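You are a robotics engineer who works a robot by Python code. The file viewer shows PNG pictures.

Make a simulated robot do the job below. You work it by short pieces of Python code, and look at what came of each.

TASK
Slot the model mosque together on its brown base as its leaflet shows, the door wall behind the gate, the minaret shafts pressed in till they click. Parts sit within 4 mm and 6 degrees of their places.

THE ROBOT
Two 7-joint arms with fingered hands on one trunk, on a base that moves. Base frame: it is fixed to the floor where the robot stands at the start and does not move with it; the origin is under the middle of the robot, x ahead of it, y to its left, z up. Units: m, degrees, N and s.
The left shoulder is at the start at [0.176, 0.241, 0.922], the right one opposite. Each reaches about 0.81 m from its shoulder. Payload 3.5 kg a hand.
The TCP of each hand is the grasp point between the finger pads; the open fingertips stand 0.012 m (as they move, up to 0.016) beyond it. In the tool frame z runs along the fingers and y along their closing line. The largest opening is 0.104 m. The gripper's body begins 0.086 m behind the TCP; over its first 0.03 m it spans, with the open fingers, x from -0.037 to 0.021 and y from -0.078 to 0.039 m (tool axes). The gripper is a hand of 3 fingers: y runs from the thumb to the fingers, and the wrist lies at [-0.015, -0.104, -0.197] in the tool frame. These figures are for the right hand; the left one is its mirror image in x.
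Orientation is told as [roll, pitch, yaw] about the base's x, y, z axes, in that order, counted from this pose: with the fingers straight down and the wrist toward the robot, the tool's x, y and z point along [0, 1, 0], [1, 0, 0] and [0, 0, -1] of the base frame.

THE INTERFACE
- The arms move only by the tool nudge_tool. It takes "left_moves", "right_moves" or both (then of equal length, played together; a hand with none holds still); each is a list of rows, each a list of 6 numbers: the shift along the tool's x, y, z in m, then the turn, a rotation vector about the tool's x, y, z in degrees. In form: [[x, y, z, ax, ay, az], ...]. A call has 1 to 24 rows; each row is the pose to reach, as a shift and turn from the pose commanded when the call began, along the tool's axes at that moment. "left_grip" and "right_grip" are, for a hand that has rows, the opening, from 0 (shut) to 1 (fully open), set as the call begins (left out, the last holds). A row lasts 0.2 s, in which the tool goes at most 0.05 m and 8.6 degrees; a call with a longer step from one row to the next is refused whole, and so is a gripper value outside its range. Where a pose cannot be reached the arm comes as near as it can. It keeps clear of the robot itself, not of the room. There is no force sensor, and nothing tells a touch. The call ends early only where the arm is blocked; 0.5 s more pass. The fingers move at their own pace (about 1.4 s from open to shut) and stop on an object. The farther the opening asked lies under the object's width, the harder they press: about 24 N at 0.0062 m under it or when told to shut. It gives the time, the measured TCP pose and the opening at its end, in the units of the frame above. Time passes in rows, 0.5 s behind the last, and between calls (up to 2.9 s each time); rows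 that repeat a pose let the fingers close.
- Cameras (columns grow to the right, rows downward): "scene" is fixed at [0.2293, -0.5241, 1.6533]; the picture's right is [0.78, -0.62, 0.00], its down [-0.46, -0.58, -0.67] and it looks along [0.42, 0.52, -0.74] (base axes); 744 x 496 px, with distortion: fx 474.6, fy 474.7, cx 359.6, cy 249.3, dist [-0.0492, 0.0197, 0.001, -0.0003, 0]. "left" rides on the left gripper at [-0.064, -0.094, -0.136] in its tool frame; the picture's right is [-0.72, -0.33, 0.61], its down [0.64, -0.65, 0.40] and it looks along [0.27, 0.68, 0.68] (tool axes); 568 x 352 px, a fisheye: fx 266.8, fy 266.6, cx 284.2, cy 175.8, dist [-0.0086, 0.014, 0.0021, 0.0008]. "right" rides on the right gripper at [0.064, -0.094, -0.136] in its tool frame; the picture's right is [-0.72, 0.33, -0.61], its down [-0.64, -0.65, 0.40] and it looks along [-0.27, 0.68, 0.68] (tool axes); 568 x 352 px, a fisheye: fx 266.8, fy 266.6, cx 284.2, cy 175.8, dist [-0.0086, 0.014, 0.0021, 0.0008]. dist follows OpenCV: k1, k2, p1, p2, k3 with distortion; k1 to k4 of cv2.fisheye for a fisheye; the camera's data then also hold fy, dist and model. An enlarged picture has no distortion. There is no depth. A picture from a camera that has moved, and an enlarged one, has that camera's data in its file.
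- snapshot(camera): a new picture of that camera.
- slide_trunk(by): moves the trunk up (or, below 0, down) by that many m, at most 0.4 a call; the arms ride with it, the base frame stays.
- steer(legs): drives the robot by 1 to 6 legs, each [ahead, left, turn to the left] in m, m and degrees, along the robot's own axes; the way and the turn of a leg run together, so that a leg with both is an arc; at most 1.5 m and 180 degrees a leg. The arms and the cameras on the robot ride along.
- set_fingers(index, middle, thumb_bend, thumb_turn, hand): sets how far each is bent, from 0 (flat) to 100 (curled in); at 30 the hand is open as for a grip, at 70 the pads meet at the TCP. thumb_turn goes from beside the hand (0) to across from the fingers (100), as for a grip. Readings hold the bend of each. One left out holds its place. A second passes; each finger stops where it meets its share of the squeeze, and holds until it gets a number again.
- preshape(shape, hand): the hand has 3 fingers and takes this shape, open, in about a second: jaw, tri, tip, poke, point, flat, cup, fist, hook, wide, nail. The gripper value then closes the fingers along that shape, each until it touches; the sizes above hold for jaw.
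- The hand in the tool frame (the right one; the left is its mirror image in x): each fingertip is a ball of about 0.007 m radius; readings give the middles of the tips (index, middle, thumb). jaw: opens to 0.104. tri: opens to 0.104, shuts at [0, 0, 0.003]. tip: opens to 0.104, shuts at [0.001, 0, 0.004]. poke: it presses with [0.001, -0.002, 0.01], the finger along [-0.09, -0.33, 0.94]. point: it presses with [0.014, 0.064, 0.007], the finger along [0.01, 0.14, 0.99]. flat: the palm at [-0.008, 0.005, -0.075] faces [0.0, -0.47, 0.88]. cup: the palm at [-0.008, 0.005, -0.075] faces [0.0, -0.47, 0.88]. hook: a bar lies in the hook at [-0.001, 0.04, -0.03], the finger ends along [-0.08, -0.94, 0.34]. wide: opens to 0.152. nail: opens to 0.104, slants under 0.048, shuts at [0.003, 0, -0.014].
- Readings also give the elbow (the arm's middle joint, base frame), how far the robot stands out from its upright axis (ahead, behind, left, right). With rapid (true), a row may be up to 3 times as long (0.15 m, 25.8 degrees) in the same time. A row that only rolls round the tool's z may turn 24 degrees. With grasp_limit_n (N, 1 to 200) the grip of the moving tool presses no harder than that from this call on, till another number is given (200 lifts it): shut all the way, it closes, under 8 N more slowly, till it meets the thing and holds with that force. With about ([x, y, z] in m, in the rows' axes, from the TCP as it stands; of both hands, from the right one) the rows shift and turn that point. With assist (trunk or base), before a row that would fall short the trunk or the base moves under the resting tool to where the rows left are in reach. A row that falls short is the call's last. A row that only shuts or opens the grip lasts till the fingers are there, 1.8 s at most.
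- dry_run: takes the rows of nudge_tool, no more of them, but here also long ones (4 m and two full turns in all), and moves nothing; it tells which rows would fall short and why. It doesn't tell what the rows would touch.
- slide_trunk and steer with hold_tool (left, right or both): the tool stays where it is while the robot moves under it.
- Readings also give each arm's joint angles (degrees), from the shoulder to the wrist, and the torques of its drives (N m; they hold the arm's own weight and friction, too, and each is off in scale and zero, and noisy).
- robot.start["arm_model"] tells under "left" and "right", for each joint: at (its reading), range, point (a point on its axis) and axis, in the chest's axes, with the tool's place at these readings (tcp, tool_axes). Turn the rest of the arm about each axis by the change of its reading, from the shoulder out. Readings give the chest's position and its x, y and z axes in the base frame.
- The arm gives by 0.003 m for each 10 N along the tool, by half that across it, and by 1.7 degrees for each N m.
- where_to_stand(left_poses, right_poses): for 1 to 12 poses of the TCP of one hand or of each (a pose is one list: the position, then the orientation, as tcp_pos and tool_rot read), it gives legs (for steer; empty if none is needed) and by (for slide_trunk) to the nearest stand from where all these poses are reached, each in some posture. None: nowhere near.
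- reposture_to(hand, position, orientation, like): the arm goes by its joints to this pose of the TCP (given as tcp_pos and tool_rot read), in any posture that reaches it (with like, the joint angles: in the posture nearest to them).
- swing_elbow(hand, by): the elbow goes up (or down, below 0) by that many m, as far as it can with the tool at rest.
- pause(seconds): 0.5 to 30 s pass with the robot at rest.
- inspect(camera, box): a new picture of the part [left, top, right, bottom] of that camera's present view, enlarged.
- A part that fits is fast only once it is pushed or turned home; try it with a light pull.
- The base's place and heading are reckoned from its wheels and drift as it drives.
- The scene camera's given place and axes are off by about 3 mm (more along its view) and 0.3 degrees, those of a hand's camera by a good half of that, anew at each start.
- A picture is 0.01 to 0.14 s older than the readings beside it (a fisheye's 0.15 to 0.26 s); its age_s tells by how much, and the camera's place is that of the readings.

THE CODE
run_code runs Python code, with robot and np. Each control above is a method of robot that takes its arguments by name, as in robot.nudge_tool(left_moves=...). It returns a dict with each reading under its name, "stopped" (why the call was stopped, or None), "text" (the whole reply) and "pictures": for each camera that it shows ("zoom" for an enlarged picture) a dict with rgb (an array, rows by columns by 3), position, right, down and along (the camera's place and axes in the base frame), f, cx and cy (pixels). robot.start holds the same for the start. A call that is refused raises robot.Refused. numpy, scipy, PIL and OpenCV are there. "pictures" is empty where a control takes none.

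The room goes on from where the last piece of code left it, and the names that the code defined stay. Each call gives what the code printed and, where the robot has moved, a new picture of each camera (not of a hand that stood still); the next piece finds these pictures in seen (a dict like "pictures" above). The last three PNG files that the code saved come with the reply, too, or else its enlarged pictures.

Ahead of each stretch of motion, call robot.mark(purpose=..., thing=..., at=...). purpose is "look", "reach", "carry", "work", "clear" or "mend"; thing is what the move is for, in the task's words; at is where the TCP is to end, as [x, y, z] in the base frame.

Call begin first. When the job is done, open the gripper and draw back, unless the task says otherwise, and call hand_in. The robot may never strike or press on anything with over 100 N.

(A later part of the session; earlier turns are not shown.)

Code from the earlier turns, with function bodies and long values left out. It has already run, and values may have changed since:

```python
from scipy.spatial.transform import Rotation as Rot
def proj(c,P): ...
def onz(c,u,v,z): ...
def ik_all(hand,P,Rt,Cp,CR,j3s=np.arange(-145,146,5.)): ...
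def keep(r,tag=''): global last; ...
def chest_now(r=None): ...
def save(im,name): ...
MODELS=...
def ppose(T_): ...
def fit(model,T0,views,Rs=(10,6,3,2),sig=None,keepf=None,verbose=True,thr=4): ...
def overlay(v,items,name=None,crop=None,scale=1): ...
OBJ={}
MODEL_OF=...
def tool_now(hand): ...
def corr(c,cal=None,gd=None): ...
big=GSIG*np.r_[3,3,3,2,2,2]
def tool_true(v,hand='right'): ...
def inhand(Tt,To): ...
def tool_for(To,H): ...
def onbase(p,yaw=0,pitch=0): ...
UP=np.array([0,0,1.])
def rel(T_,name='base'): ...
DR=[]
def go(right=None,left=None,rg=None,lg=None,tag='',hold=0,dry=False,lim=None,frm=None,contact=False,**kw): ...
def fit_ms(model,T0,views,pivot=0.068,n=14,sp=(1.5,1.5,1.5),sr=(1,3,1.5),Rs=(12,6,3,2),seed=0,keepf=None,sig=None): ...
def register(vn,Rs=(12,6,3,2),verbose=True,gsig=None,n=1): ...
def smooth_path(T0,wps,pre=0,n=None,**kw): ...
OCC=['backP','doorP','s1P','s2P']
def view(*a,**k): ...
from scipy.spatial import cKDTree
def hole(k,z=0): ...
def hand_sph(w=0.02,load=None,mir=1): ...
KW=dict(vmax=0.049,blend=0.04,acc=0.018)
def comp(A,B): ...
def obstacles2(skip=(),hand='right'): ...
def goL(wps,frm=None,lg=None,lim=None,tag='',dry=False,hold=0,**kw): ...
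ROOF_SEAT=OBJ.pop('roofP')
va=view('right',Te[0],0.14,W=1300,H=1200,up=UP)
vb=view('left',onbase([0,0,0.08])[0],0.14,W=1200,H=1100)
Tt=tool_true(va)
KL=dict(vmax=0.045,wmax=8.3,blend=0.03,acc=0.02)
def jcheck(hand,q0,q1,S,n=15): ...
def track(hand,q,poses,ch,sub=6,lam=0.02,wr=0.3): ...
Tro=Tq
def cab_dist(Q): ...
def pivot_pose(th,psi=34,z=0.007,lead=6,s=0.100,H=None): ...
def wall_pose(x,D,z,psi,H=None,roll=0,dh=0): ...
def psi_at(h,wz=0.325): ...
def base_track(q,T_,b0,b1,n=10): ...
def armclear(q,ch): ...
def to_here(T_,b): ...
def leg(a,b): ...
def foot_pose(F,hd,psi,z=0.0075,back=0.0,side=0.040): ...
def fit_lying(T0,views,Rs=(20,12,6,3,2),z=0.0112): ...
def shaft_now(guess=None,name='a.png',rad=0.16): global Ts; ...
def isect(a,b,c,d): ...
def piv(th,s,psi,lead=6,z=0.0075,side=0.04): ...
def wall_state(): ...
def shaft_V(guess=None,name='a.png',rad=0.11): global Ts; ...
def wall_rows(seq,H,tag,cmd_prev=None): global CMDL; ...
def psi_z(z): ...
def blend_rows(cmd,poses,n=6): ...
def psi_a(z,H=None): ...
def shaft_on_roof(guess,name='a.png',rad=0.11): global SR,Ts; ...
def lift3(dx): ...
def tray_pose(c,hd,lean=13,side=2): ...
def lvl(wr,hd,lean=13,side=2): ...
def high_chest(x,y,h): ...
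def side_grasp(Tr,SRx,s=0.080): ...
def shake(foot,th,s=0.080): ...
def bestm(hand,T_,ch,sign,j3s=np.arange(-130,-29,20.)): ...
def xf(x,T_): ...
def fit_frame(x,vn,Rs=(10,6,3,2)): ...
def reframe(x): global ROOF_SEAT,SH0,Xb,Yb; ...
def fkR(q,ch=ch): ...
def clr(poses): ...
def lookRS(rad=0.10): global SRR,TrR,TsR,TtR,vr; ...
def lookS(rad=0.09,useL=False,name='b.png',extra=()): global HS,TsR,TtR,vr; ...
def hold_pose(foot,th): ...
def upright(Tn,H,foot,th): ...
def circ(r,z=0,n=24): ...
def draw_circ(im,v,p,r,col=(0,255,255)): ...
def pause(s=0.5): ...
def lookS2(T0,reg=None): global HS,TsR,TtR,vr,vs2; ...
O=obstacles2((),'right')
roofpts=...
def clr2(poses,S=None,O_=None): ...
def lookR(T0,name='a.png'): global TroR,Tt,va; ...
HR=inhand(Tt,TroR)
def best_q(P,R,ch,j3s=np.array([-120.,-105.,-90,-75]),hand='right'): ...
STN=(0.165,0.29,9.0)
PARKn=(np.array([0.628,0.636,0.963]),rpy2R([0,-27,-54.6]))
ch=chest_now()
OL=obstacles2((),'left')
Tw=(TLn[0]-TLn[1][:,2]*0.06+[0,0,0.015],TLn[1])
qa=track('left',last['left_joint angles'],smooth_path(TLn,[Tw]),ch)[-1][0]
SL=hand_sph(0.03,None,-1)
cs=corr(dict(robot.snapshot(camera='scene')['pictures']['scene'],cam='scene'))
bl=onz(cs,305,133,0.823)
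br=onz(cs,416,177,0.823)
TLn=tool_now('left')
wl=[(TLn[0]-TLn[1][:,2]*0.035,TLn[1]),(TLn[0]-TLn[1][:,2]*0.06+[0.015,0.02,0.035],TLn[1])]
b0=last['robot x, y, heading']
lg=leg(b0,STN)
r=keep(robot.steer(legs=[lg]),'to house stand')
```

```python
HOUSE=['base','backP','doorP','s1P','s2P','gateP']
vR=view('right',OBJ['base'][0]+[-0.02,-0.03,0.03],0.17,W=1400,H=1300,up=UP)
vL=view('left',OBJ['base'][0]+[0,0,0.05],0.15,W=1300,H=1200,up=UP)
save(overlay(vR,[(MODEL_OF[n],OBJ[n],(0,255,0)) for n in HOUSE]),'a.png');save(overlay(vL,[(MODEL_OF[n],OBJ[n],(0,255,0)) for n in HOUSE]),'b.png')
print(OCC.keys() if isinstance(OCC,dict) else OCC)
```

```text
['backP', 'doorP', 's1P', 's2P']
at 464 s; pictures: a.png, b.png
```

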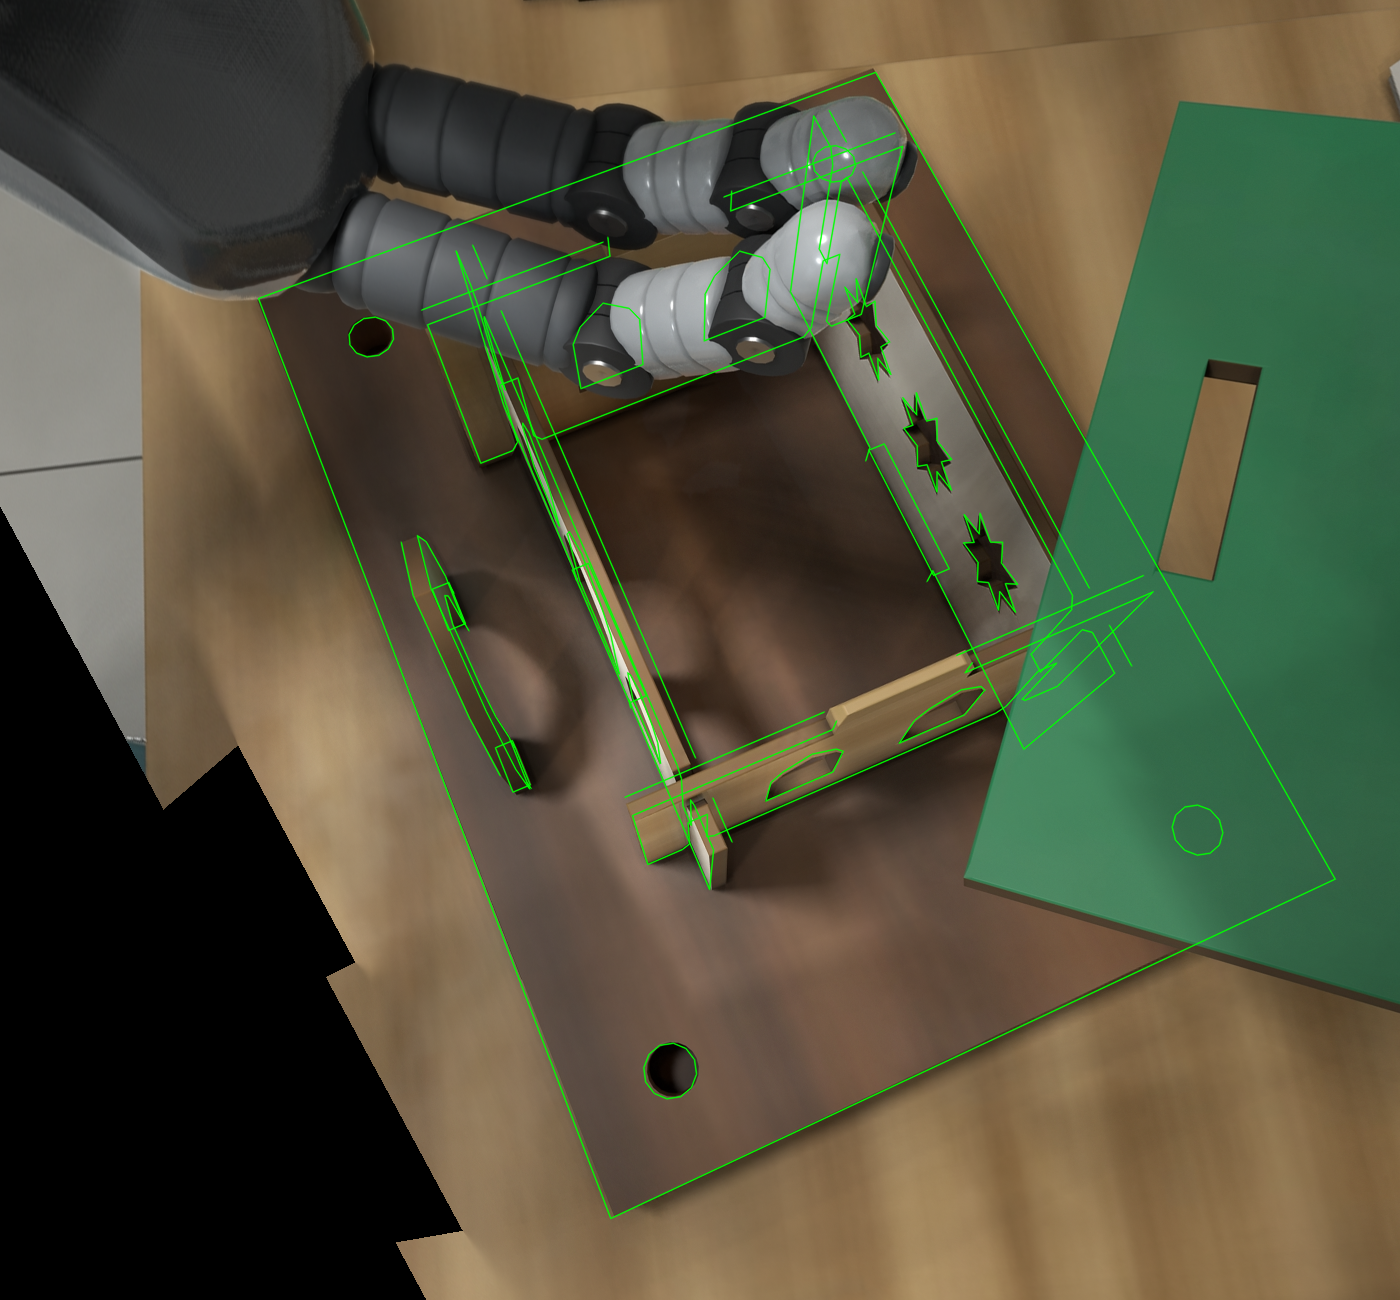

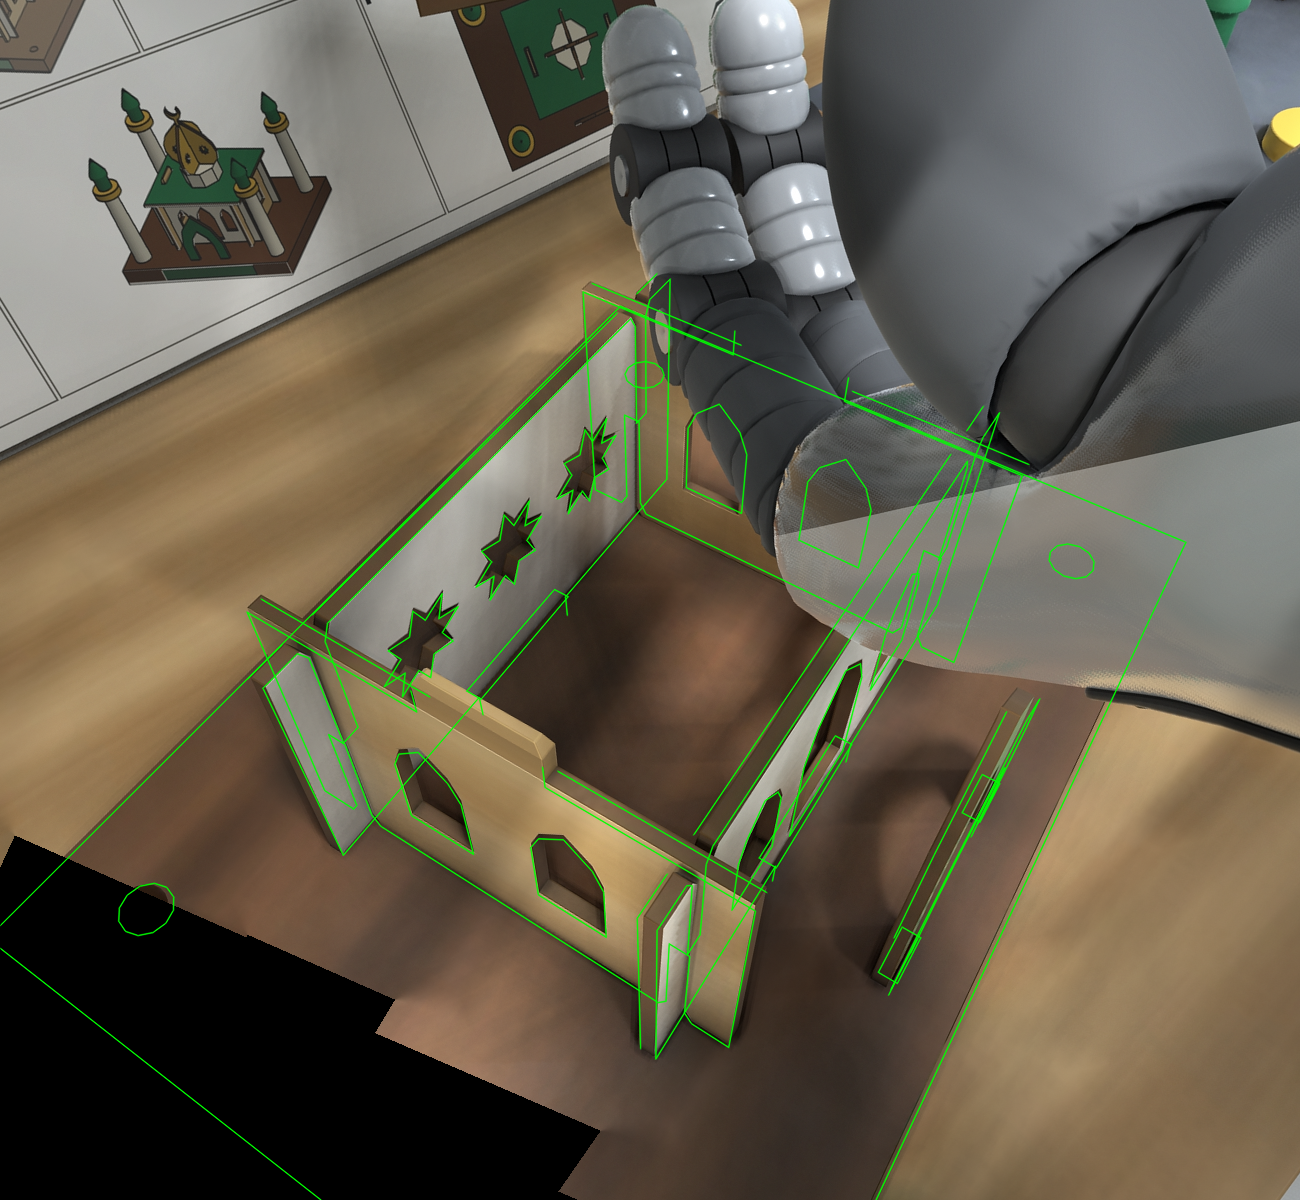

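```python
x=fit_frame([0,0,0],[(vR,['base','backP','s1P','gateP'])]);xl=fit_frame([0,0,0],[(vL,['backP','s2P','doorP'])])
reframe(x)
cl_=robot.snapshot(camera='left')['pictures']['left'];TLn=tool_now('left')
Ac=np.array([cl_['right'],cl_['down'],cl_['along']])@TLn[1];pc=TLn[1].T@(np.array(cl_['position'])-TLn[0])
def camL(T_):
    d=dict(cl_);d['position']=T_[0]+T_[1]@pc;d['right'],d['down'],d['along']=Ac@T_[1].T;return d
pts=np.array([np.r_[hole(k,0)[:2],z] for k in 'ABCD' for z in (0.845,0.96,1.02)]+[OBJ['base'][0]+[0,0,0.12]])
SLo=hand_sph(0.03,None,-1)[:-6];SLo=SLo[np.linalg.norm(SLo[:,:3]-pc,axis=1)>0.06]
ch=chest_now();best=[]
for cx,cy,cz in [(0.55,0.76,1.06),(0.52,0.74,1.06)]:
  for yaw in range(-60,61,15):
    for pit in range(-45,31,15):
      for rol in range(-45,46,15):
        R_=Rot.from_euler('z',yaw,degrees=True).as_matrix()@TLn[1]@Rot.from_euler('xz',[pit,rol],degrees=True).as_matrix();P_=np.array([cx,cy,cz])-R_@pc
        c_=camL((P_,R_));px=proj(c_,pts);m=min(px[:,0].min()-60,508-px[:,0].max(),px[:,1].min(),352-px[:,1].max())
        D=(pts-c_['position'])@R_;D/=np.linalg.norm(D,axis=1)[:,None];V=SLo[:,:3]-pc;dist=np.linalg.norm(V,axis=1)
        ang=np.arccos(np.clip(D@(V/dist[:,None]).T,-1,1))-np.arcsin(np.clip(SLo[:,3]/dist,0,1))[None];occ=np.degrees(ang.min())
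        if m>15 and occ>2 and (P_+SL[:,:3]@R_.T)[:,2].min()>0.89: best.append((np.degrees(Rot.from_matrix(R_@TLn[1].T).magnitude()),round(m),round(occ),yaw,pit,rol,P_,R_))
best.sort(key=lambda t:t[0])
for b in best[:10]:
    p=smooth_path(TLn,[(b[6],b[7])],**KW);o=track('left',last['left_joint angles'],p,ch)
    print(round(b[0]),b[1:6],np.round(b[6],3),len(p),np.round(o[-1][0]),round(max(y[1] for y in o)*1000,1),'j4max',round(max(y[0][3] for y in o)))
```

```text
frame [ 0.7 -2. ] 0.31 595 0.48
frame [ 0.6 -0.6] -0.0 561 0.56
46 (64, 2, -30, 0, -30) [0.532 0.564 1.034] 9 [  12.   17.   26.  121.   94. -109. -172.] 271.0 j4max 138
50 (49, 3, -45, 0, -15) [0.533 0.59  1.01 ] 10 [  16.   19.   27.  109.   93. -115. -172.] 311.3 j4max 137
50 (20, 9, -45, 0, -15) [0.503 0.57  1.01 ] 10 [  11.   15.   30.  117.   95. -115. -172.] 332.9 j4max 139
50 (20, 4, -45, 15, -15) [0.518 0.562 1.05 ] 10 [ 122.   84. -147.  116.    1.   47. -106.] 38.8 j4max 138
50 (21, 7, -30, -15, -30) [0.505 0.572 1.001] 10 [  22.   89.  -35.  123.  136.  -51. -172.] 286.9 j4max 139
57 (19, 4, -45, 15, -30) [0.54  0.582 1.07 ] 10 [ 124.   78. -147.  107.    4.   58.  -90.] 119.5 j4max 137
58 (41, 6, -30, 0, -45) [0.522 0.562 1.062] 11 [  19.   14.   29.  118.  102. -115. -172.] 184.0 j4max 139
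58 (27, 8, -45, 0, -30) [0.516 0.587 1.034] 11 [  21.   20.   26.  105.  104. -115. -172.] 229.0 j4max 137
59 (34, 2, -60, 0, 15) [0.509 0.582 0.978] 11 [ 116.   79. -147.  108.   -9.   43. -134.] 35.7 j4max 136
60 (18, 8, -60, 0, 0) [0.512 0.6   0.99 ] 11 [ 119.   75. -147.  101.  -12.   56. -117.] 135.7 j4max 136
at 464 s; pictures: none, as the robot has not moved
```

```python
def post_ok(P_,R_):
    c_=camL((P_,R_));px=proj(c_,pts);m=min(px[:,0].min()-50,518-px[:,0].max(),px[:,1].min(),352-px[:,1].max())
    D=(pts-c_['position'])@R_;D/=np.linalg.norm(D,axis=1)[:,None];V=SLo[:,:3]-pc;dist=np.linalg.norm(V,axis=1)
    ang=np.arccos(np.clip(D@(V/dist[:,None]).T,-1,1))-np.arcsin(np.clip(SLo[:,3]/dist,0,1))[None];return m,np.degrees(ang.min())
print('PARK',post_ok(*PARKn),camL(PARKn)['position'])
OL=obstacles2((),'left');OL.pop('dome');TroN=comp(tool_now('right'),HR);OL['roof']=cKDTree(TroN[0]+roofpts@TroN[1].T);OL['leaflet']=O['leaflet']
qa=np.array(last['left_joint angles'])
Tm_=(np.array([0.66,0.55,1.06]),TLn[1]);p1=smooth_path(TLn,[Tm_],**KW);o=track('left',qa,p1,ch);qm=o[-1][0];print(np.round(qm),o[-1][1])
for q_,nm in ((qa,'now'),(qm,'mid')):
  for x_ in ik_all('left',PARKn[0],PARKn[1],ch[0],ch[1],j3s=np.array([-100.,-80,-60,-40,-20])):
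    qb=x_[0];o=jcheck('left',q_,qb,SL,n=30);P=np.array([y[0] for y in o]);u=(P[-1]-P[0]);L=np.linalg.norm(u);u/=L;tt=np.clip((P-P[0])@u,0,L)
    print(nm,np.round(qb).astype(int),round(x_[1]),'elb',np.round(x_[2],2),'dev',round(np.linalg.norm(P-P[0]-tt[:,None]*u,axis=1).max(),3),'zmin',round(P[:,2].min(),3),'xmax',round(P[:,0].max(),3),clr2(o,SL,OL))
p=smooth_path(TLn,[(np.array([0.68,0.56,1.06]),Rot.from_rotvec(0.35*Rot.from_matrix(PARKn[1]@TLn[1].T).as_rotvec()).as_matrix()@TLn[1]),PARKn],**KW);print(len(p),Rot.from_matrix(PARKn[1]@TLn[1].T).as_rotvec())
o=track('left',qa,p,ch)
for x_ in o[::3]+[o[-1]]: print(np.round(x_[0]),round(x_[1]*1000,1))
print(clr2(p,SL,OL))
```

```text
PARK (np.float64(13.052417238565482), np.float64(7.835860223877046)) [0.4917 0.7193 1.042 ]
[  65.   67.  -73.  133.   24.  -41. -123.] 3.515004770595233e-05
now [  87   70 -100   92  158  -38  -88] 6 elb [0.27 0.83 1.18] dev 0.139 zmin 0.864 xmax 0.655 {'house': (-9, 5), 'gate': (17, 4), 'base': (-1, 13), 'roof': (31, 0)}
now [  87   70 -100   92  -22   38   92] 47 elb [0.27 0.83 1.18] dev 0.092 zmin 0.963 xmax 0.735 {'house': (55, 4), 'gate': (62, 3), 'righthand': (56, 7), 'roof': (10, 6)}
now [ 72  70 -80  92 147 -41 -80] 17 elb [0.27 0.83 1.16] dev 0.128 zmin 0.87 xmax 0.658 {'house': (-10, 6), 'gate': (23, 4), 'base': (4, 13), 'roof': (31, 0)}
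now [ 72  70 -80  92 -33  41 100] 52 elb [0.27 0.83 1.16] dev 0.099 zmin 0.963 xmax 0.74 {'house': (55, 0), 'gate': (65, 1), 'righthand': (49, 7), 'roof': (15, 6)}
now [ 57  68 -60  92 136 -45 -73] 28 elb [0.26 0.82 1.13] dev 0.118 zmin 0.875 xmax 0.661 {'house': (-10, 8), 'gate': (29, 5), 'base': (10, 14), 'roof': (31, 0)}
now [ 57  68 -60  92 -44  45 107] 52 elb [0.26 0.82 1.13] dev 0.11 zmin 0.963 xmax 0.743 {'house': (55, 0), 'gate': (66, 0), 'righthand': (44, 7), 'roof': (20, 5)}
now [ 43  63 -40  92 124 -51 -67] 40 elb [0.26 0.81 1.1 ] dev 0.106 zmin 0.884 xmax 0.666 {'house': (-10, 8), 'gate': (36, 5), 'base': (20, 15), 'roof': (31, 0)}
now [ 43  63 -40  92 -56  51 113] 52 elb [0.26 0.81 1.1 ] dev 0.126 zmin 0.963 xmax 0.746 {'house': (55, 0), 'gate': (66, 0), 'righthand': (37, 6), 'roof': (24, 3)}
now [ 33  54 -20  92 110 -61 -60] 52 elb [0.26 0.79 1.06] dev 0.089 zmin 0.9 xmax 0.675 {'house': (-8, 10), 'gate': (47, 5), 'base': (37, 15), 'roof': (31, 0)}
now [ 33  54 -20  92 -70  61 120] 52 elb [0.26 0.79 1.06] dev 0.152 zmin 0.963 xmax 0.745 {'house': (55, 0), 'gate': (66, 0), 'righthand': (28, 6), 'roof': (26, 1)}
mid [  87   70 -100   92  158  -38  -88] 6 elb [0.27 0.83 1.18] dev 0.054 zmin 0.915 xmax 0.661 {}
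mid [  87   70 -100   92  -22   38   92] 47 elb [0.27 0.83 1.18] dev 0.064 zmin 0.963 xmax 0.708 {}
mid [ 72  70 -80  92 147 -41 -80] 17 elb [0.27 0.83 1.16] dev 0.044 zmin 0.92 xmax 0.663 {}
mid [ 72  70 -80  92 -33  41 100] 52 elb [0.27 0.83 1.16] dev 0.07 zmin 0.963 xmax 0.711 {}
mid [ 57  68 -60  92 136 -45 -73] 28 elb [0.26 0.82 1.13] dev 0.037 zmin 0.926 xmax 0.666 {}
mid [ 57  68 -60  92 -44  45 107] 52 elb [0.26 0.82 1.13] dev 0.075 zmin 0.963 xmax 0.713 {}
mid [ 43  63 -40  92 124 -51 -67] 40 elb [0.26 0.81 1.1 ] dev 0.034 zmin 0.933 xmax 0.671 {}
mid [ 43  63 -40  92 -56  51 113] 52 elb [0.26 0.81 1.1 ] dev 0.083 zmin 0.963 xmax 0.714 {}
mid [ 33  54 -20  92 110 -61 -60] 52 elb [0.26 0.79 1.06] dev 0.046 zmin 0.945 xmax 0.682 {}
mid [ 33  54 -20  92 -70  61 120] 52 elb [0.26 0.79 1.06] dev 0.105 zmin 0.963 xmax 0.712 {}
25 [-2.057   1.5871  1.238 ]
[  62.   30.  -77.  131.    8.  -74. -114.] 0.0
[  61.   39.  -67.  132.   23.  -70. -105.] 0.1
[ 61.  50. -56. 129.  45. -64. -99.] 0.1
[ 61.  56. -49. 122.  65. -60. -94.] 0.0
[ 58.  58. -45. 117.  77. -58. -85.] 0.0
[ 54.  59. -42. 111.  89. -56. -78.] 0.0
[ 49.  61. -39. 104. 101. -54. -72.] 0.0
[ 43.  61. -36.  96. 114. -53. -68.] 0.0
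[ 40.  61. -34.  92. 121. -53. -65.] 0.0
[ 40.  61. -34.  92. 121. -53. -65.] 0.0
{'house': (57, 0), 'gate': (69, 0), 'roof': (34, 0)}
at 464 s; pictures: none, as the robot has not moved
```

```python
print('seat',*ppose(rel(ROOF_SEAT)))
Tn=tool_now('right');Gd=lookR(comp(Tn,HR),name='c.png');HR=inhand(Tt,TroR);print('HR',*ppose(HR))
seat=(ROOF_SEAT[0].copy(),OBJ['base'][1].copy())
def roof_tool(dz): return tool_for((seat[0]+[0,0,dz],seat[1]),HR)
wr=[roof_tool(0.06),roof_tool(0.024)]
wl=[(np.array([0.68,0.56,1.06]),Rot.from_rotvec(0.35*Rot.from_matrix(PARKn[1]@TLn[1].T).as_rotvec()).as_matrix()@TLn[1]),PARKn]
kw=dict(vmax=0.049,blend=0.04,acc=0.022,wmax=8.5)
pl=smooth_path(TLn,wl,**kw);n=len(pl);pr=smooth_path(Tn,wr,n=n,**kw);print(n)
m=9;mh=9
for a,b in zip(pl,pr):
    Q=a[0]+SL[:,:3]@a[1].T;Tr_=comp(b,HR);Pr=Tr_[0]+roofpts@Tr_[1].T;m=min(m,(cKDTree(Pr).query(Q)[0]-SL[:,3]).min());mh=min(mh,O['house'].query(Pr)[0].min())
print('left-roof',m,'roof-house',mh)
o=track('right',last['right_joint angles'],pr,ch);print(np.round(o[-1][0]))
```

```text
seat [-0.8  -2.04 80.03] [ 0.01 -0.02 -0.  ]
scores [465, 465, 465, 465, 465, 465] [ 752.83  288.6  1035.72] [-13.17   3.77  63.51]
grasp in tool [ 0.01 -3.35 -0.47] [1.03 0.65 1.92]
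HR [-2.47 -4.71 15.04] [-179.35   -1.03   91.9 ]
22
left-roof 0.03364049747696195 roof-house 0.018027155624474114
[ 100.   16. -103.  106.   51.  -74.   90.]
at 464 s; pictures: c.png
```

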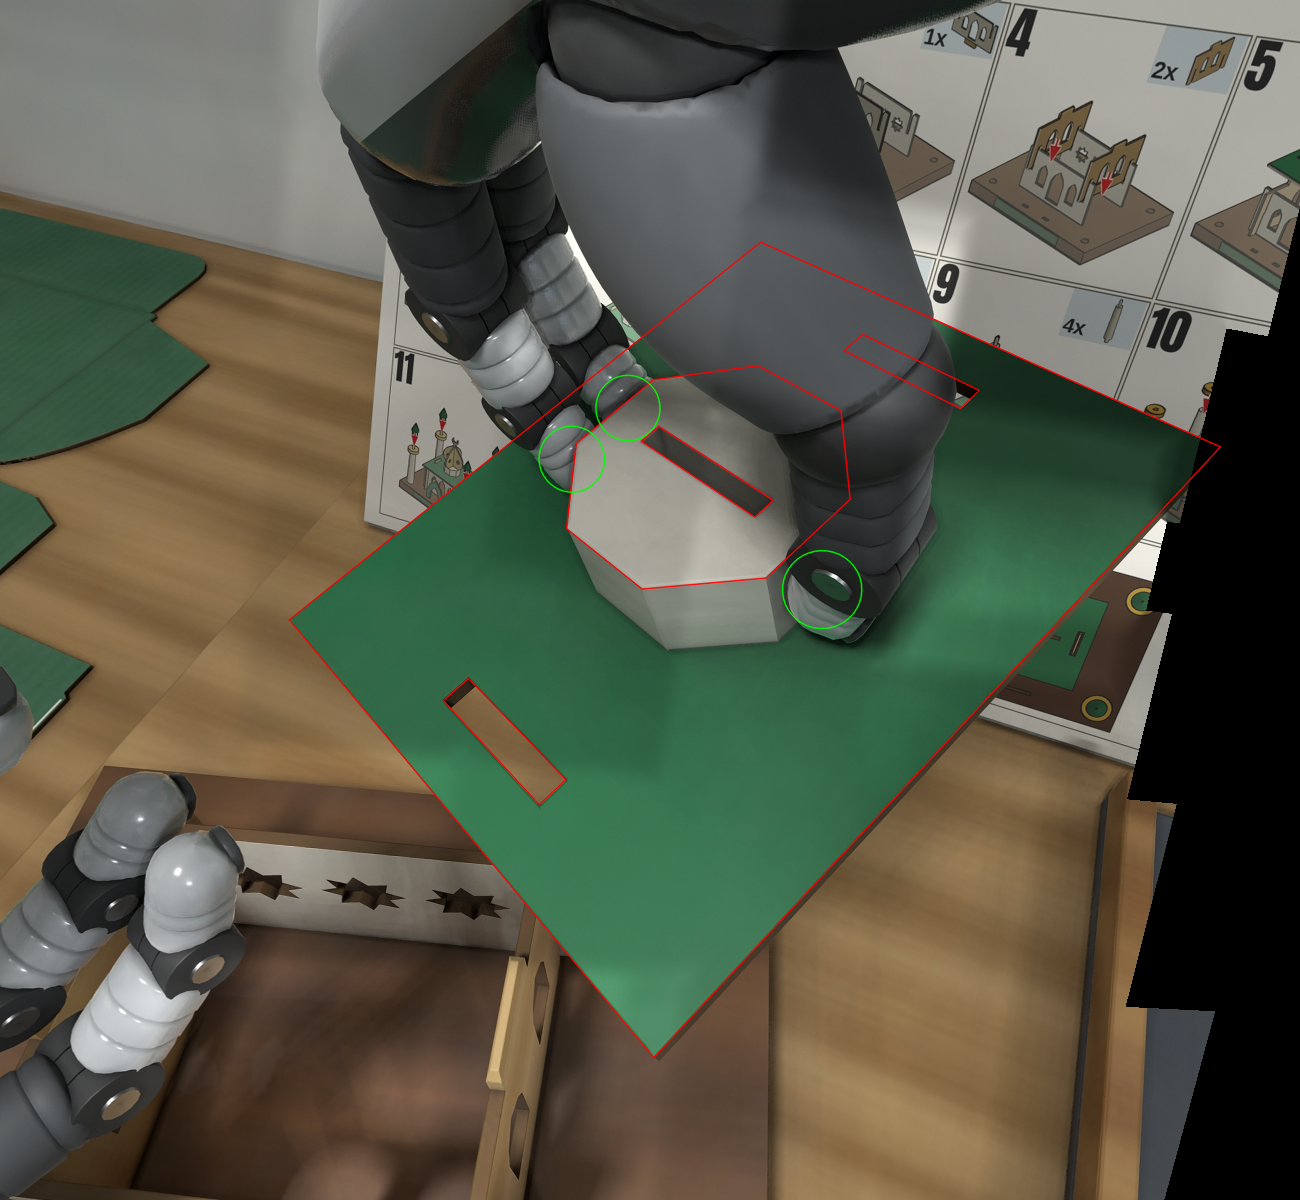

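```python
for n in HOUSE[1:]: print(n,MODEL_OF[n] if isinstance(MODEL_OF[n],str) else '',*ppose(rel(OBJ[n])))
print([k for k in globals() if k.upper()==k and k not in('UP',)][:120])
register([(vR,['base','backP','gateP'])],gsig=big)
register([(vL,['base','backP','doorP'])],gsig=big,n=3)
t1=view('right',OBJ['s1P'][0]+[0,0,0.07],0.06,W=1000,H=900,up=UP);t2=view('left',OBJ['s2P'][0]+[0,0,0.06],0.07,W=1000,H=900,up=UP)
S1=fit(MODEL_OF['s1P'],OBJ['s1P'],[vR,t1,vL]);S2=fit(MODEL_OF['s2P'],OBJ['s2P'],[vL,t2,vR])
print(*ppose(rel(S1)),*ppose(rel(S2)))
save(np.hstack([overlay(t1,[(MODEL_OF['s1P'],S1)]),overlay(t2,[(MODEL_OF['s2P'],S2)])]),'a.png')
```

```text
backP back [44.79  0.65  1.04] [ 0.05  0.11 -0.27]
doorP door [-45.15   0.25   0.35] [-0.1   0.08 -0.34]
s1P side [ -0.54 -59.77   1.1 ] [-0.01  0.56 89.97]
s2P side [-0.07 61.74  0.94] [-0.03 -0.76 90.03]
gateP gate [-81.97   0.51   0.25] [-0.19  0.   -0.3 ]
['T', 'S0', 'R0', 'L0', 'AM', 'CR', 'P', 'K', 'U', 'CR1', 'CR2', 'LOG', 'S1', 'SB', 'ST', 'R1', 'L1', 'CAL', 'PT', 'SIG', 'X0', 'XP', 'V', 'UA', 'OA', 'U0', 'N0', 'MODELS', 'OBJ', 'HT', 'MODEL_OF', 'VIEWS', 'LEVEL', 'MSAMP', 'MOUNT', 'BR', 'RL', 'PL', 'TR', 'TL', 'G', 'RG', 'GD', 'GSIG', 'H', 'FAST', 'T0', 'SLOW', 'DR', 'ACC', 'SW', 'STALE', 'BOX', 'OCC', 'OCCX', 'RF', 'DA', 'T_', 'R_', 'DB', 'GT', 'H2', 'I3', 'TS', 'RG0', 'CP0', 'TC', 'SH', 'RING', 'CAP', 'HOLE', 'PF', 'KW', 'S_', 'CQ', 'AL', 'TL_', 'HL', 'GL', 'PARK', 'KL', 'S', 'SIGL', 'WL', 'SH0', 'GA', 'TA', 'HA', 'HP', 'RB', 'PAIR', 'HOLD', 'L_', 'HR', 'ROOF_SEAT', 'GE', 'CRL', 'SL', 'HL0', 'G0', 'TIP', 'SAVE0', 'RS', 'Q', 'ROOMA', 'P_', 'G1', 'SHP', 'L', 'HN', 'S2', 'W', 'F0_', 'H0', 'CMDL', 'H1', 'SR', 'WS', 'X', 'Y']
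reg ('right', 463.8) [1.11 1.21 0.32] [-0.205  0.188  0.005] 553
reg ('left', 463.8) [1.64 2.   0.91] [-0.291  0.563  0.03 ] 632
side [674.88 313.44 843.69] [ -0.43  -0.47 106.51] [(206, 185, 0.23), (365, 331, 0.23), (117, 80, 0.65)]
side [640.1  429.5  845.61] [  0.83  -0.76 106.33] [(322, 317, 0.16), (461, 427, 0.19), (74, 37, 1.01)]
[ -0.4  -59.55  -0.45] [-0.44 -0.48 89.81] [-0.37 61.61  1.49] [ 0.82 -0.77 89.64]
at 464 s; pictures: a.png
```

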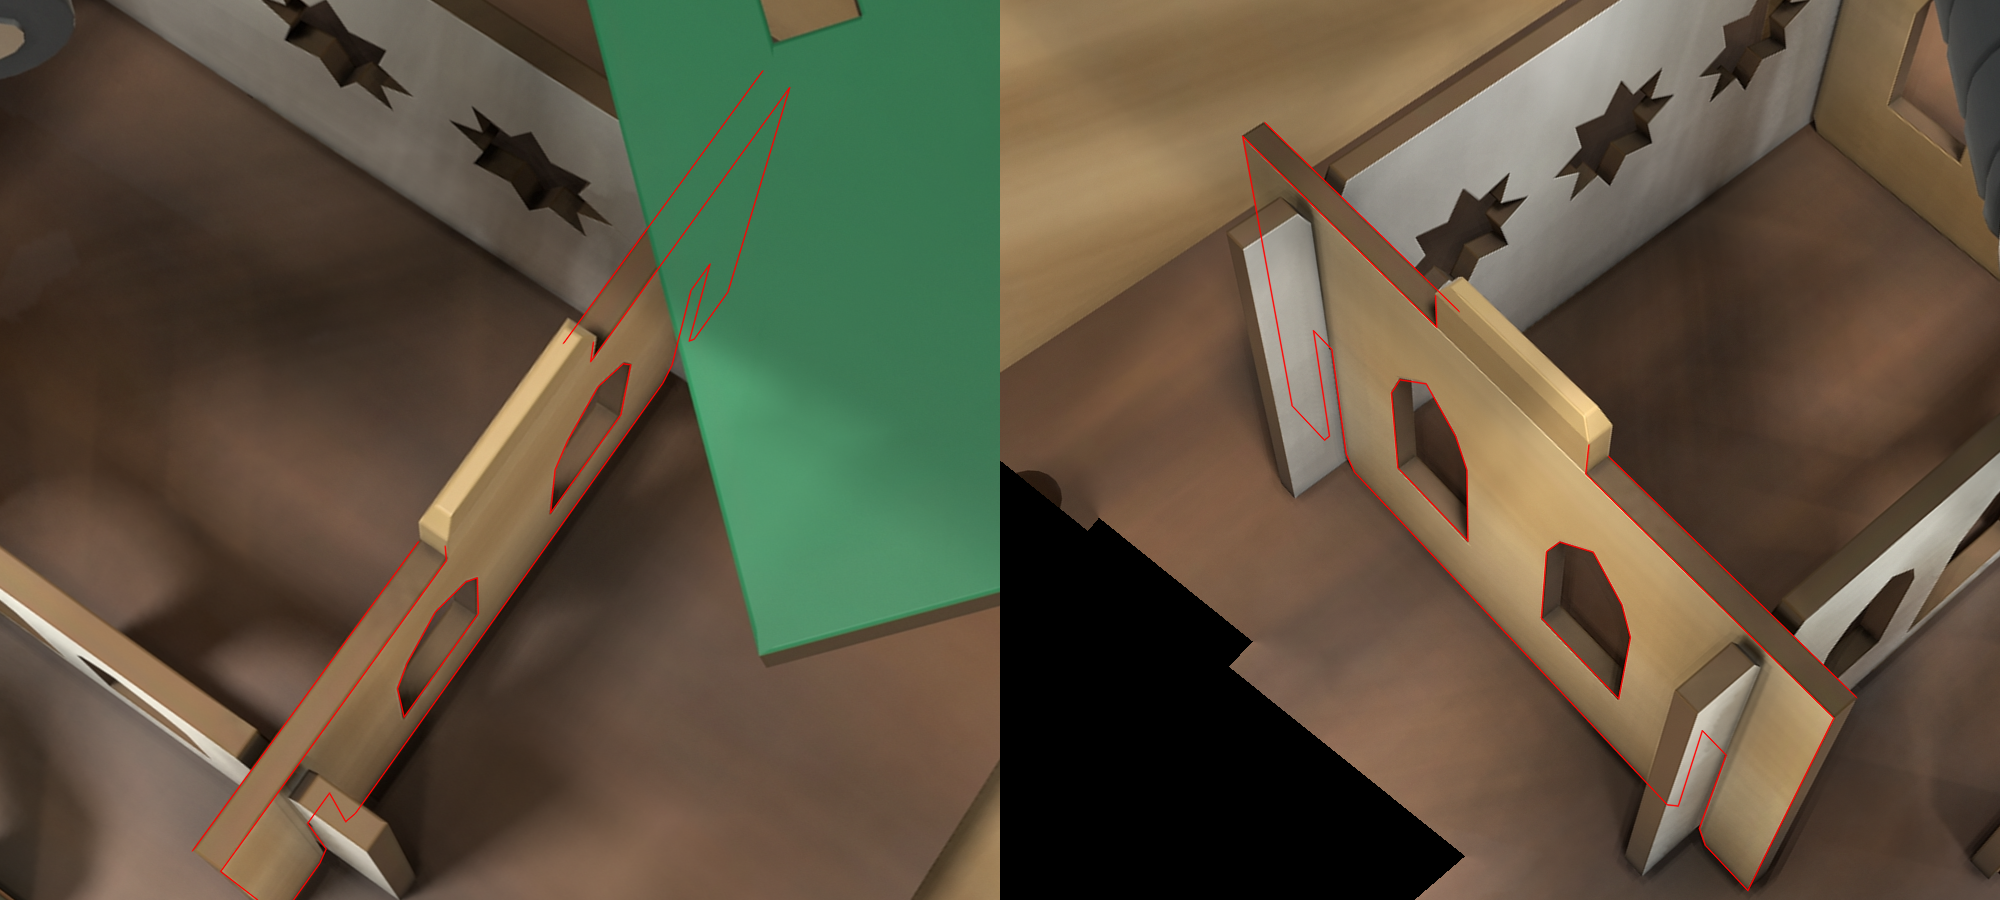

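```python
seat=onbase([-0.0001,0.0001,0.080],yaw=-0.3)
wr=[roof_tool(0.06),roof_tool(0.022)]
DR.clear()
go(right=wr,left=wl,tag='roof to hover',**kw);pause()
def lookRoof2():
    global va,vb,Tt,Tro,HR
    Tg=comp(tool_now('right'),HR)
    va=view('right',Tg[0]+Tg[1][:,1]*0.03+[0,0,-0.02],0.15,W=1400,H=1300,up=UP);Tro=fit_ms('roof',Tg,[va],pivot=0.012,n=3,sp=(1,1,1),sr=(1,1,1))
    OBJ['roofH']=Tro;MODEL_OF['roofH']='roof'
    vb=view('left',Tg[0]+[0,0,-0.03],0.15,W=1400,H=1200,up=UP)
    register([(va,['base','gateP'])],gsig=big);Tt=tool_true(va)
    register([(vb,['base','s2P','gateP','doorP'])],gsig=big,n=4)
    T1=fit_ms('roof',comp(Tt,HR),[va],pivot=0.012,n=3,sp=(1,1,1),sr=(1,1,1));HR=inhand(Tt,T1);print('right: roof rel',*ppose(rel(T1)))
    T2=fit_ms('roof',T1,[vb],pivot=0.012,n=4,sp=(1,1,1),sr=(.5,.5,.5));print('left: roof rel',*ppose(rel(T2)))
    Tro=fit('roof',T1,[va,vb]);print('both: roof rel',*ppose(rel(Tro)));OBJ.pop('roofH')
    save(overlay(va,[('roof',Tro),('base',OBJ['base'],(0,255,0)),(MODEL_OF['gateP'],OBJ['gateP'],(0,255,0))]),'a.png');save(overlay(vb,[('roof',Tro),('base',OBJ['base'],(0,255,0)),('side',S2,(0,255,0))]),'b.png')
lookRoof2()
```

```text
right t 469.2 rows 22 at [663.2 375.6 960.9] [-0.86 -0.89 18.69] err [ 1.8  1.  -0.3] [-0.2   0.05  0.37] w 0.0466 q [100.4, 16.2, -103.5, 105.4, 50.8, -74.2, 89.6] tq [14.46, 0.98, 5.98, 0.25, -0.58, 0.0, 0.13]
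left t 469.2 rows 22 at [624.9 634.9 963.4] [ -0.13 -27.04 -54.36] err [-3.1 -1.1  0.4] [-0.09  0.07  0.19] w 0.0286 q [39.1, 61.1, -33.2, 92.8, 119.8, -53.5, -63.6] tq [9.67, 7.81, 5.73, 2.16, 0.61, 0.28, 0.05]
scores [456, 456, 456] [659.96 371.44 945.75] [-0.37  0.16 16.82]
reg ('right', 469.7) [-0.52 -3.39  0.55] [ 0.021  0.015 -0.205] 382
reg ('left', 469.7) [ 2.14 -0.65  1.13] [-0.126  0.247 -0.25 ] 765
scores [456, 456, 456] [659.27 367.7  946.26] [-0.35  0.17 16.62]
right: roof rel [  0.23  -3.11 102.13] [-0.34  0.16 -0.07]
scores [343, 343, 343, 343] [659.26 369.7  946.66] [-0.39  0.38 16.45]
left: roof rel [  0.79  -1.19 102.53] [-0.38  0.38 -0.24]
roof [659.31 367.71 946.19] [-0.44  0.15 16.6 ] [(494, 454, 0.2), (382, 263, 0.65)]
both: roof rel [  0.27  -3.11 102.06] [-0.44  0.14 -0.09]
at 470 s; pictures: scene, right, left, a.png, b.png
```

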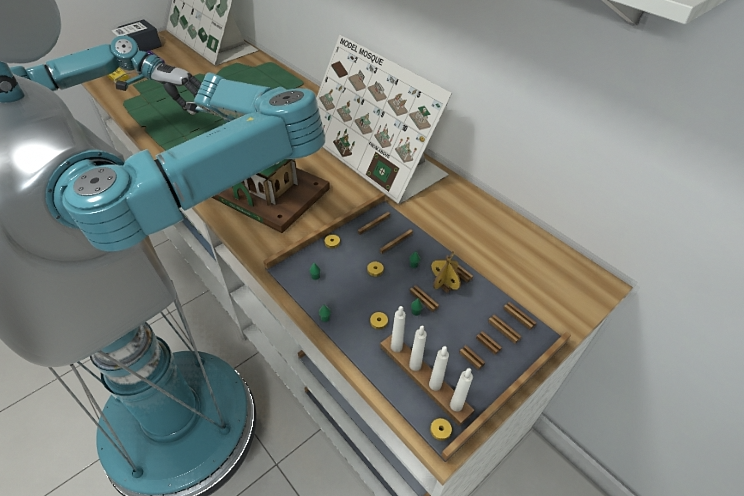

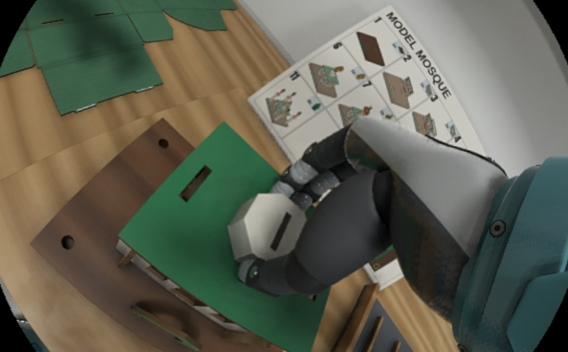

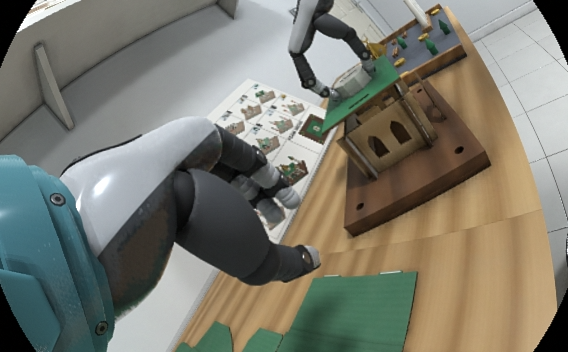

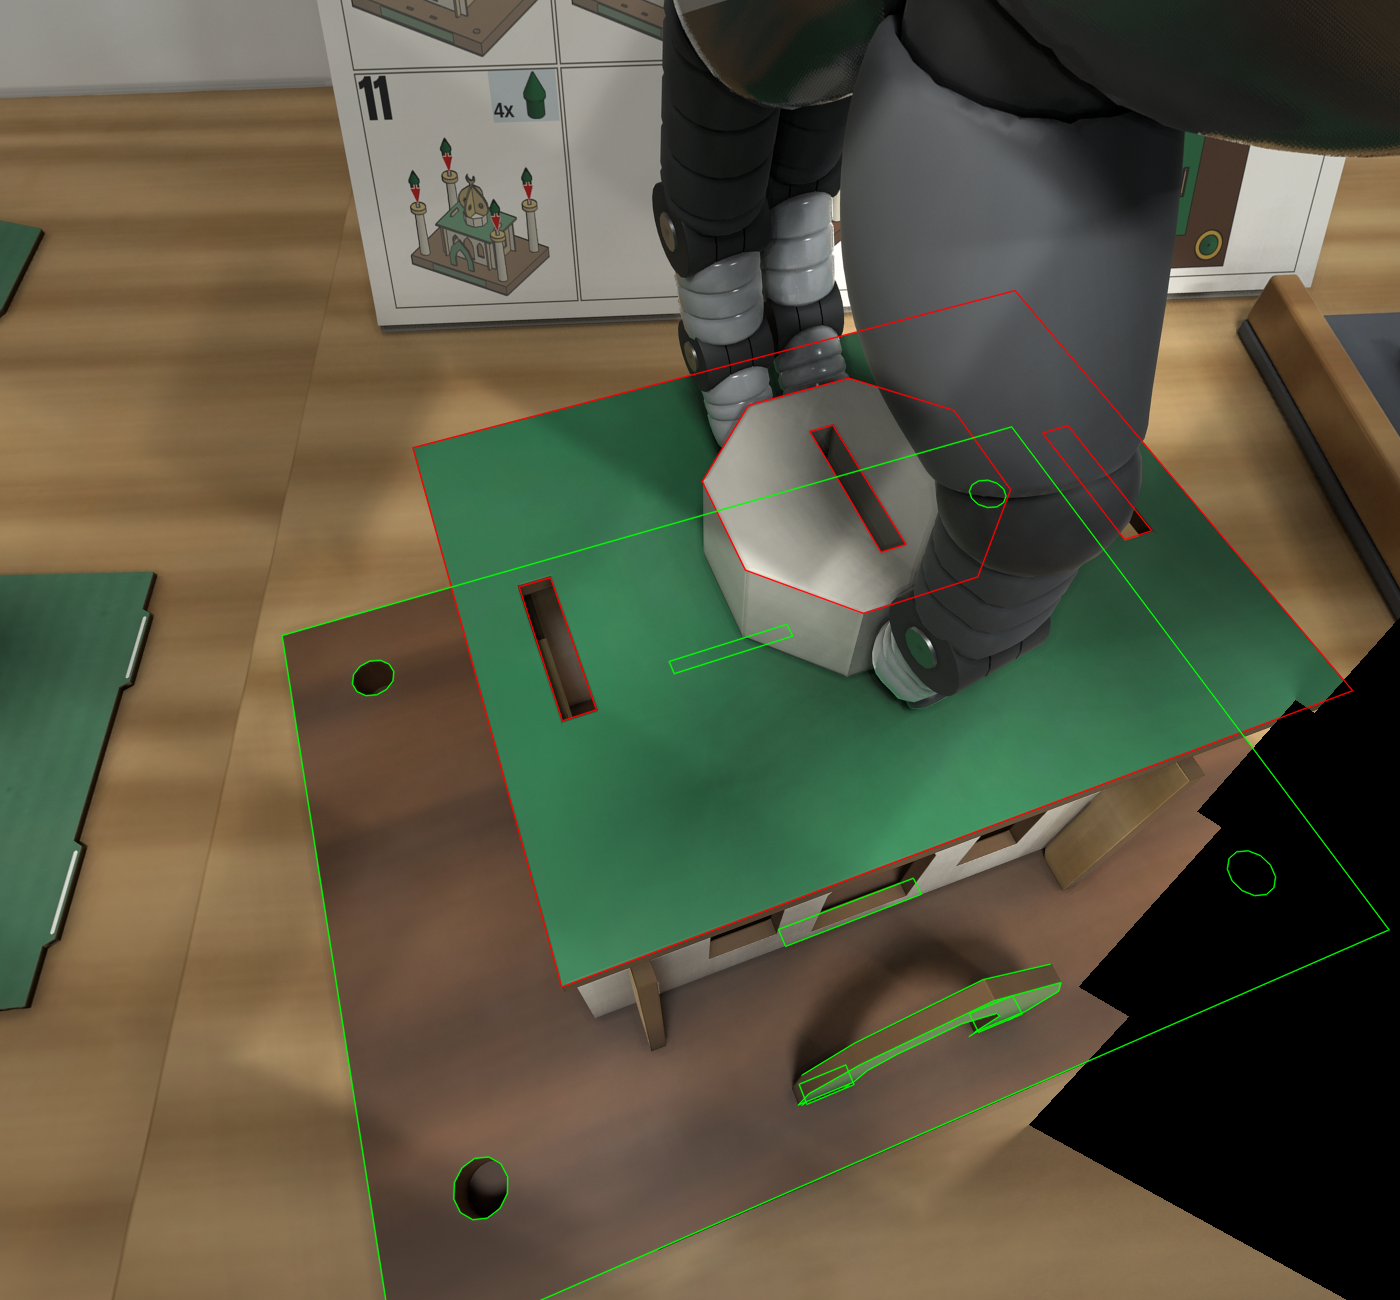

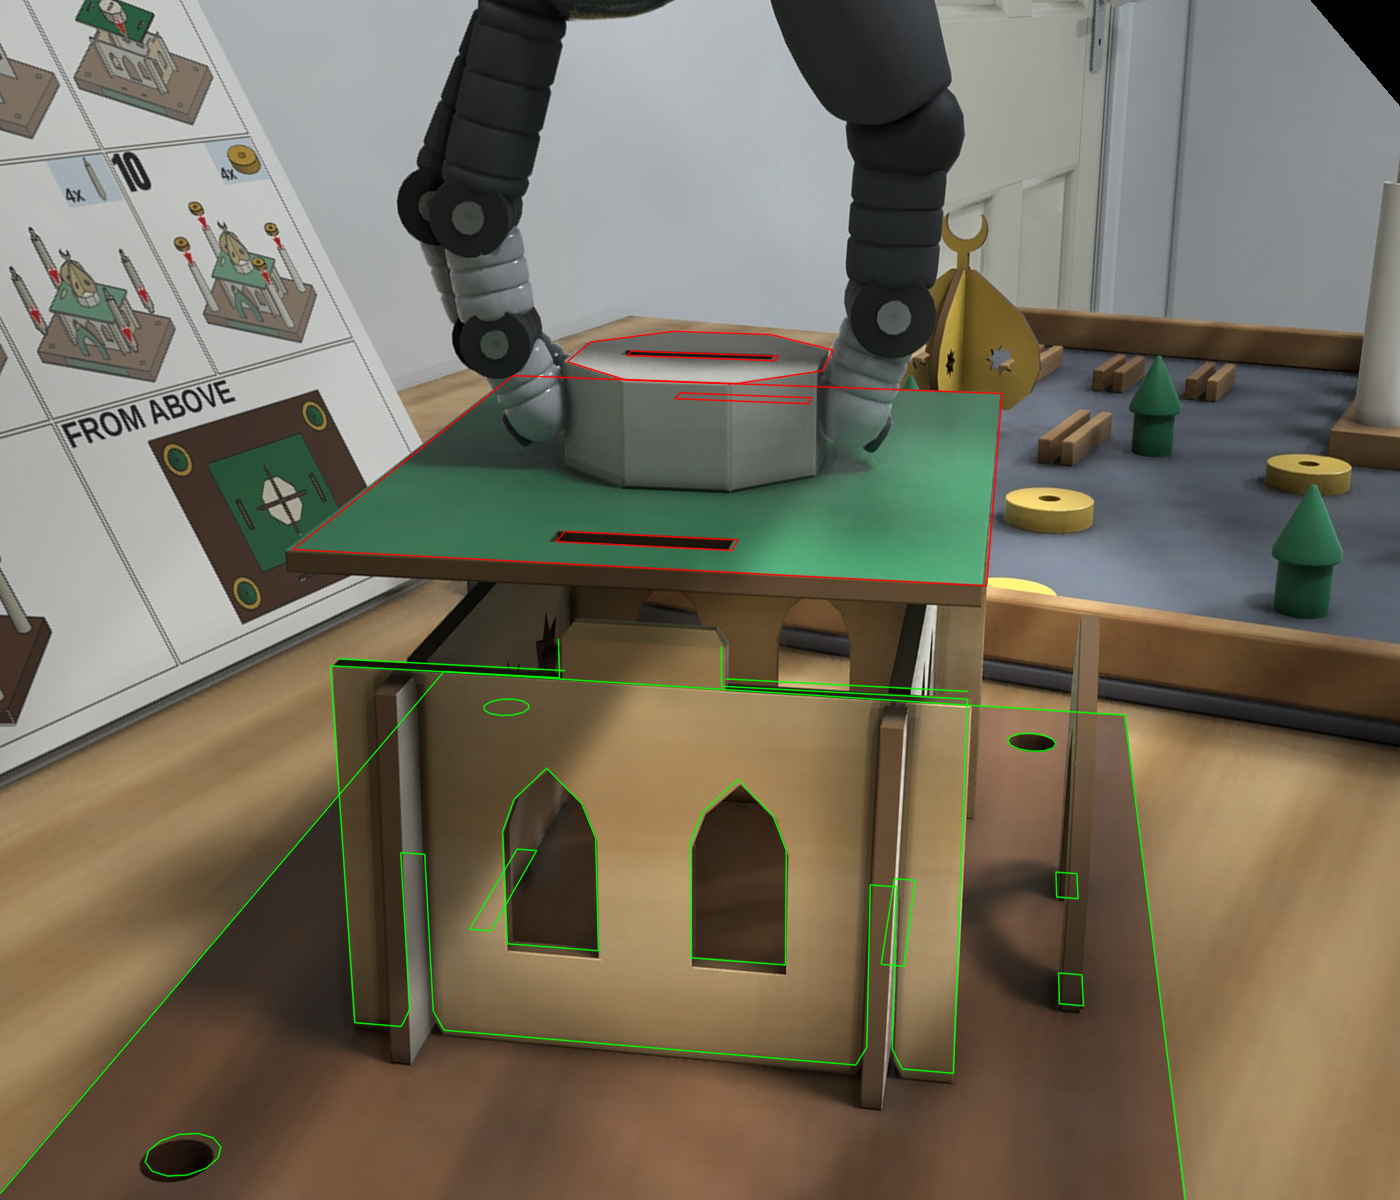

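```python
T1=comp(Tt,HR)
z1=view('right',onbase([0,0.06,0.09])[0],0.035,W=800,H=800,up=UP)
z2=view('right',onbase([-0.055,0.06,0.06])[0],0.04,W=800,H=800,up=UP)
z3=view('right',onbase([-0.055,-0.06,0.06])[0],0.045,W=800,H=800,up=UP)
TAB=[(np.array([sx*0.0025*a,y,z]),np.array([sx*0.0025*b,y2,z2_])) for sx in(1,-1) for (a,y,z,b,y2,z2_) in [(1,-0.016,0.0795,1,0.016,0.0795)]]
it=[('roof',T1),('side',S2,(0,255,0)),('side',S1,(0,255,0)),('door',OBJ['doorP'],(0,255,255))]
save(np.hstack([overlay(z,it) for z in (z1,z2,z3)]),'a.png')
vs_=view('scene',onbase([0,-0.04,0.06])[0],0.12,W=1200,H=1000,up=UP)
save(overlay(vs_,it+[('base',OBJ['base'],(0,255,0))]),'b.png')
print(MODELS['side'] if len(str(MODELS['side']))<1500 else type(MODELS['side']))
```

```text
{'loops': [[(40.6, 0), (42.6, 4), (42.6, 37.7), (47.4, 37.7), (47.4, 4), (49.4, 0), (59, 0), (59, 75), (15, 75), (15, 82.5), (-15, 82.5), (-15, 75), (-59, 75), (-59, 0), (-49.4, 0), (-47.4, 4), (-47.4, 37.7), (-42.6, 37.7), (-42.6, 4), (-40.6, 0)], [(27, 20), (27, 43.5), (24.5, 50.3), (18, 57), (11.5, 50.3), (9, 43.5), (9, 20)], [(-9, 20), (-9, 43.5), (-11.5, 50.3), (-18, 57), (-24.5, 50.3), (-27, 43.5), (-27, 20)]], 'skip': <function <lambda> at 0x7f8338b52020>}
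at 470 s; pictures: b.png
```

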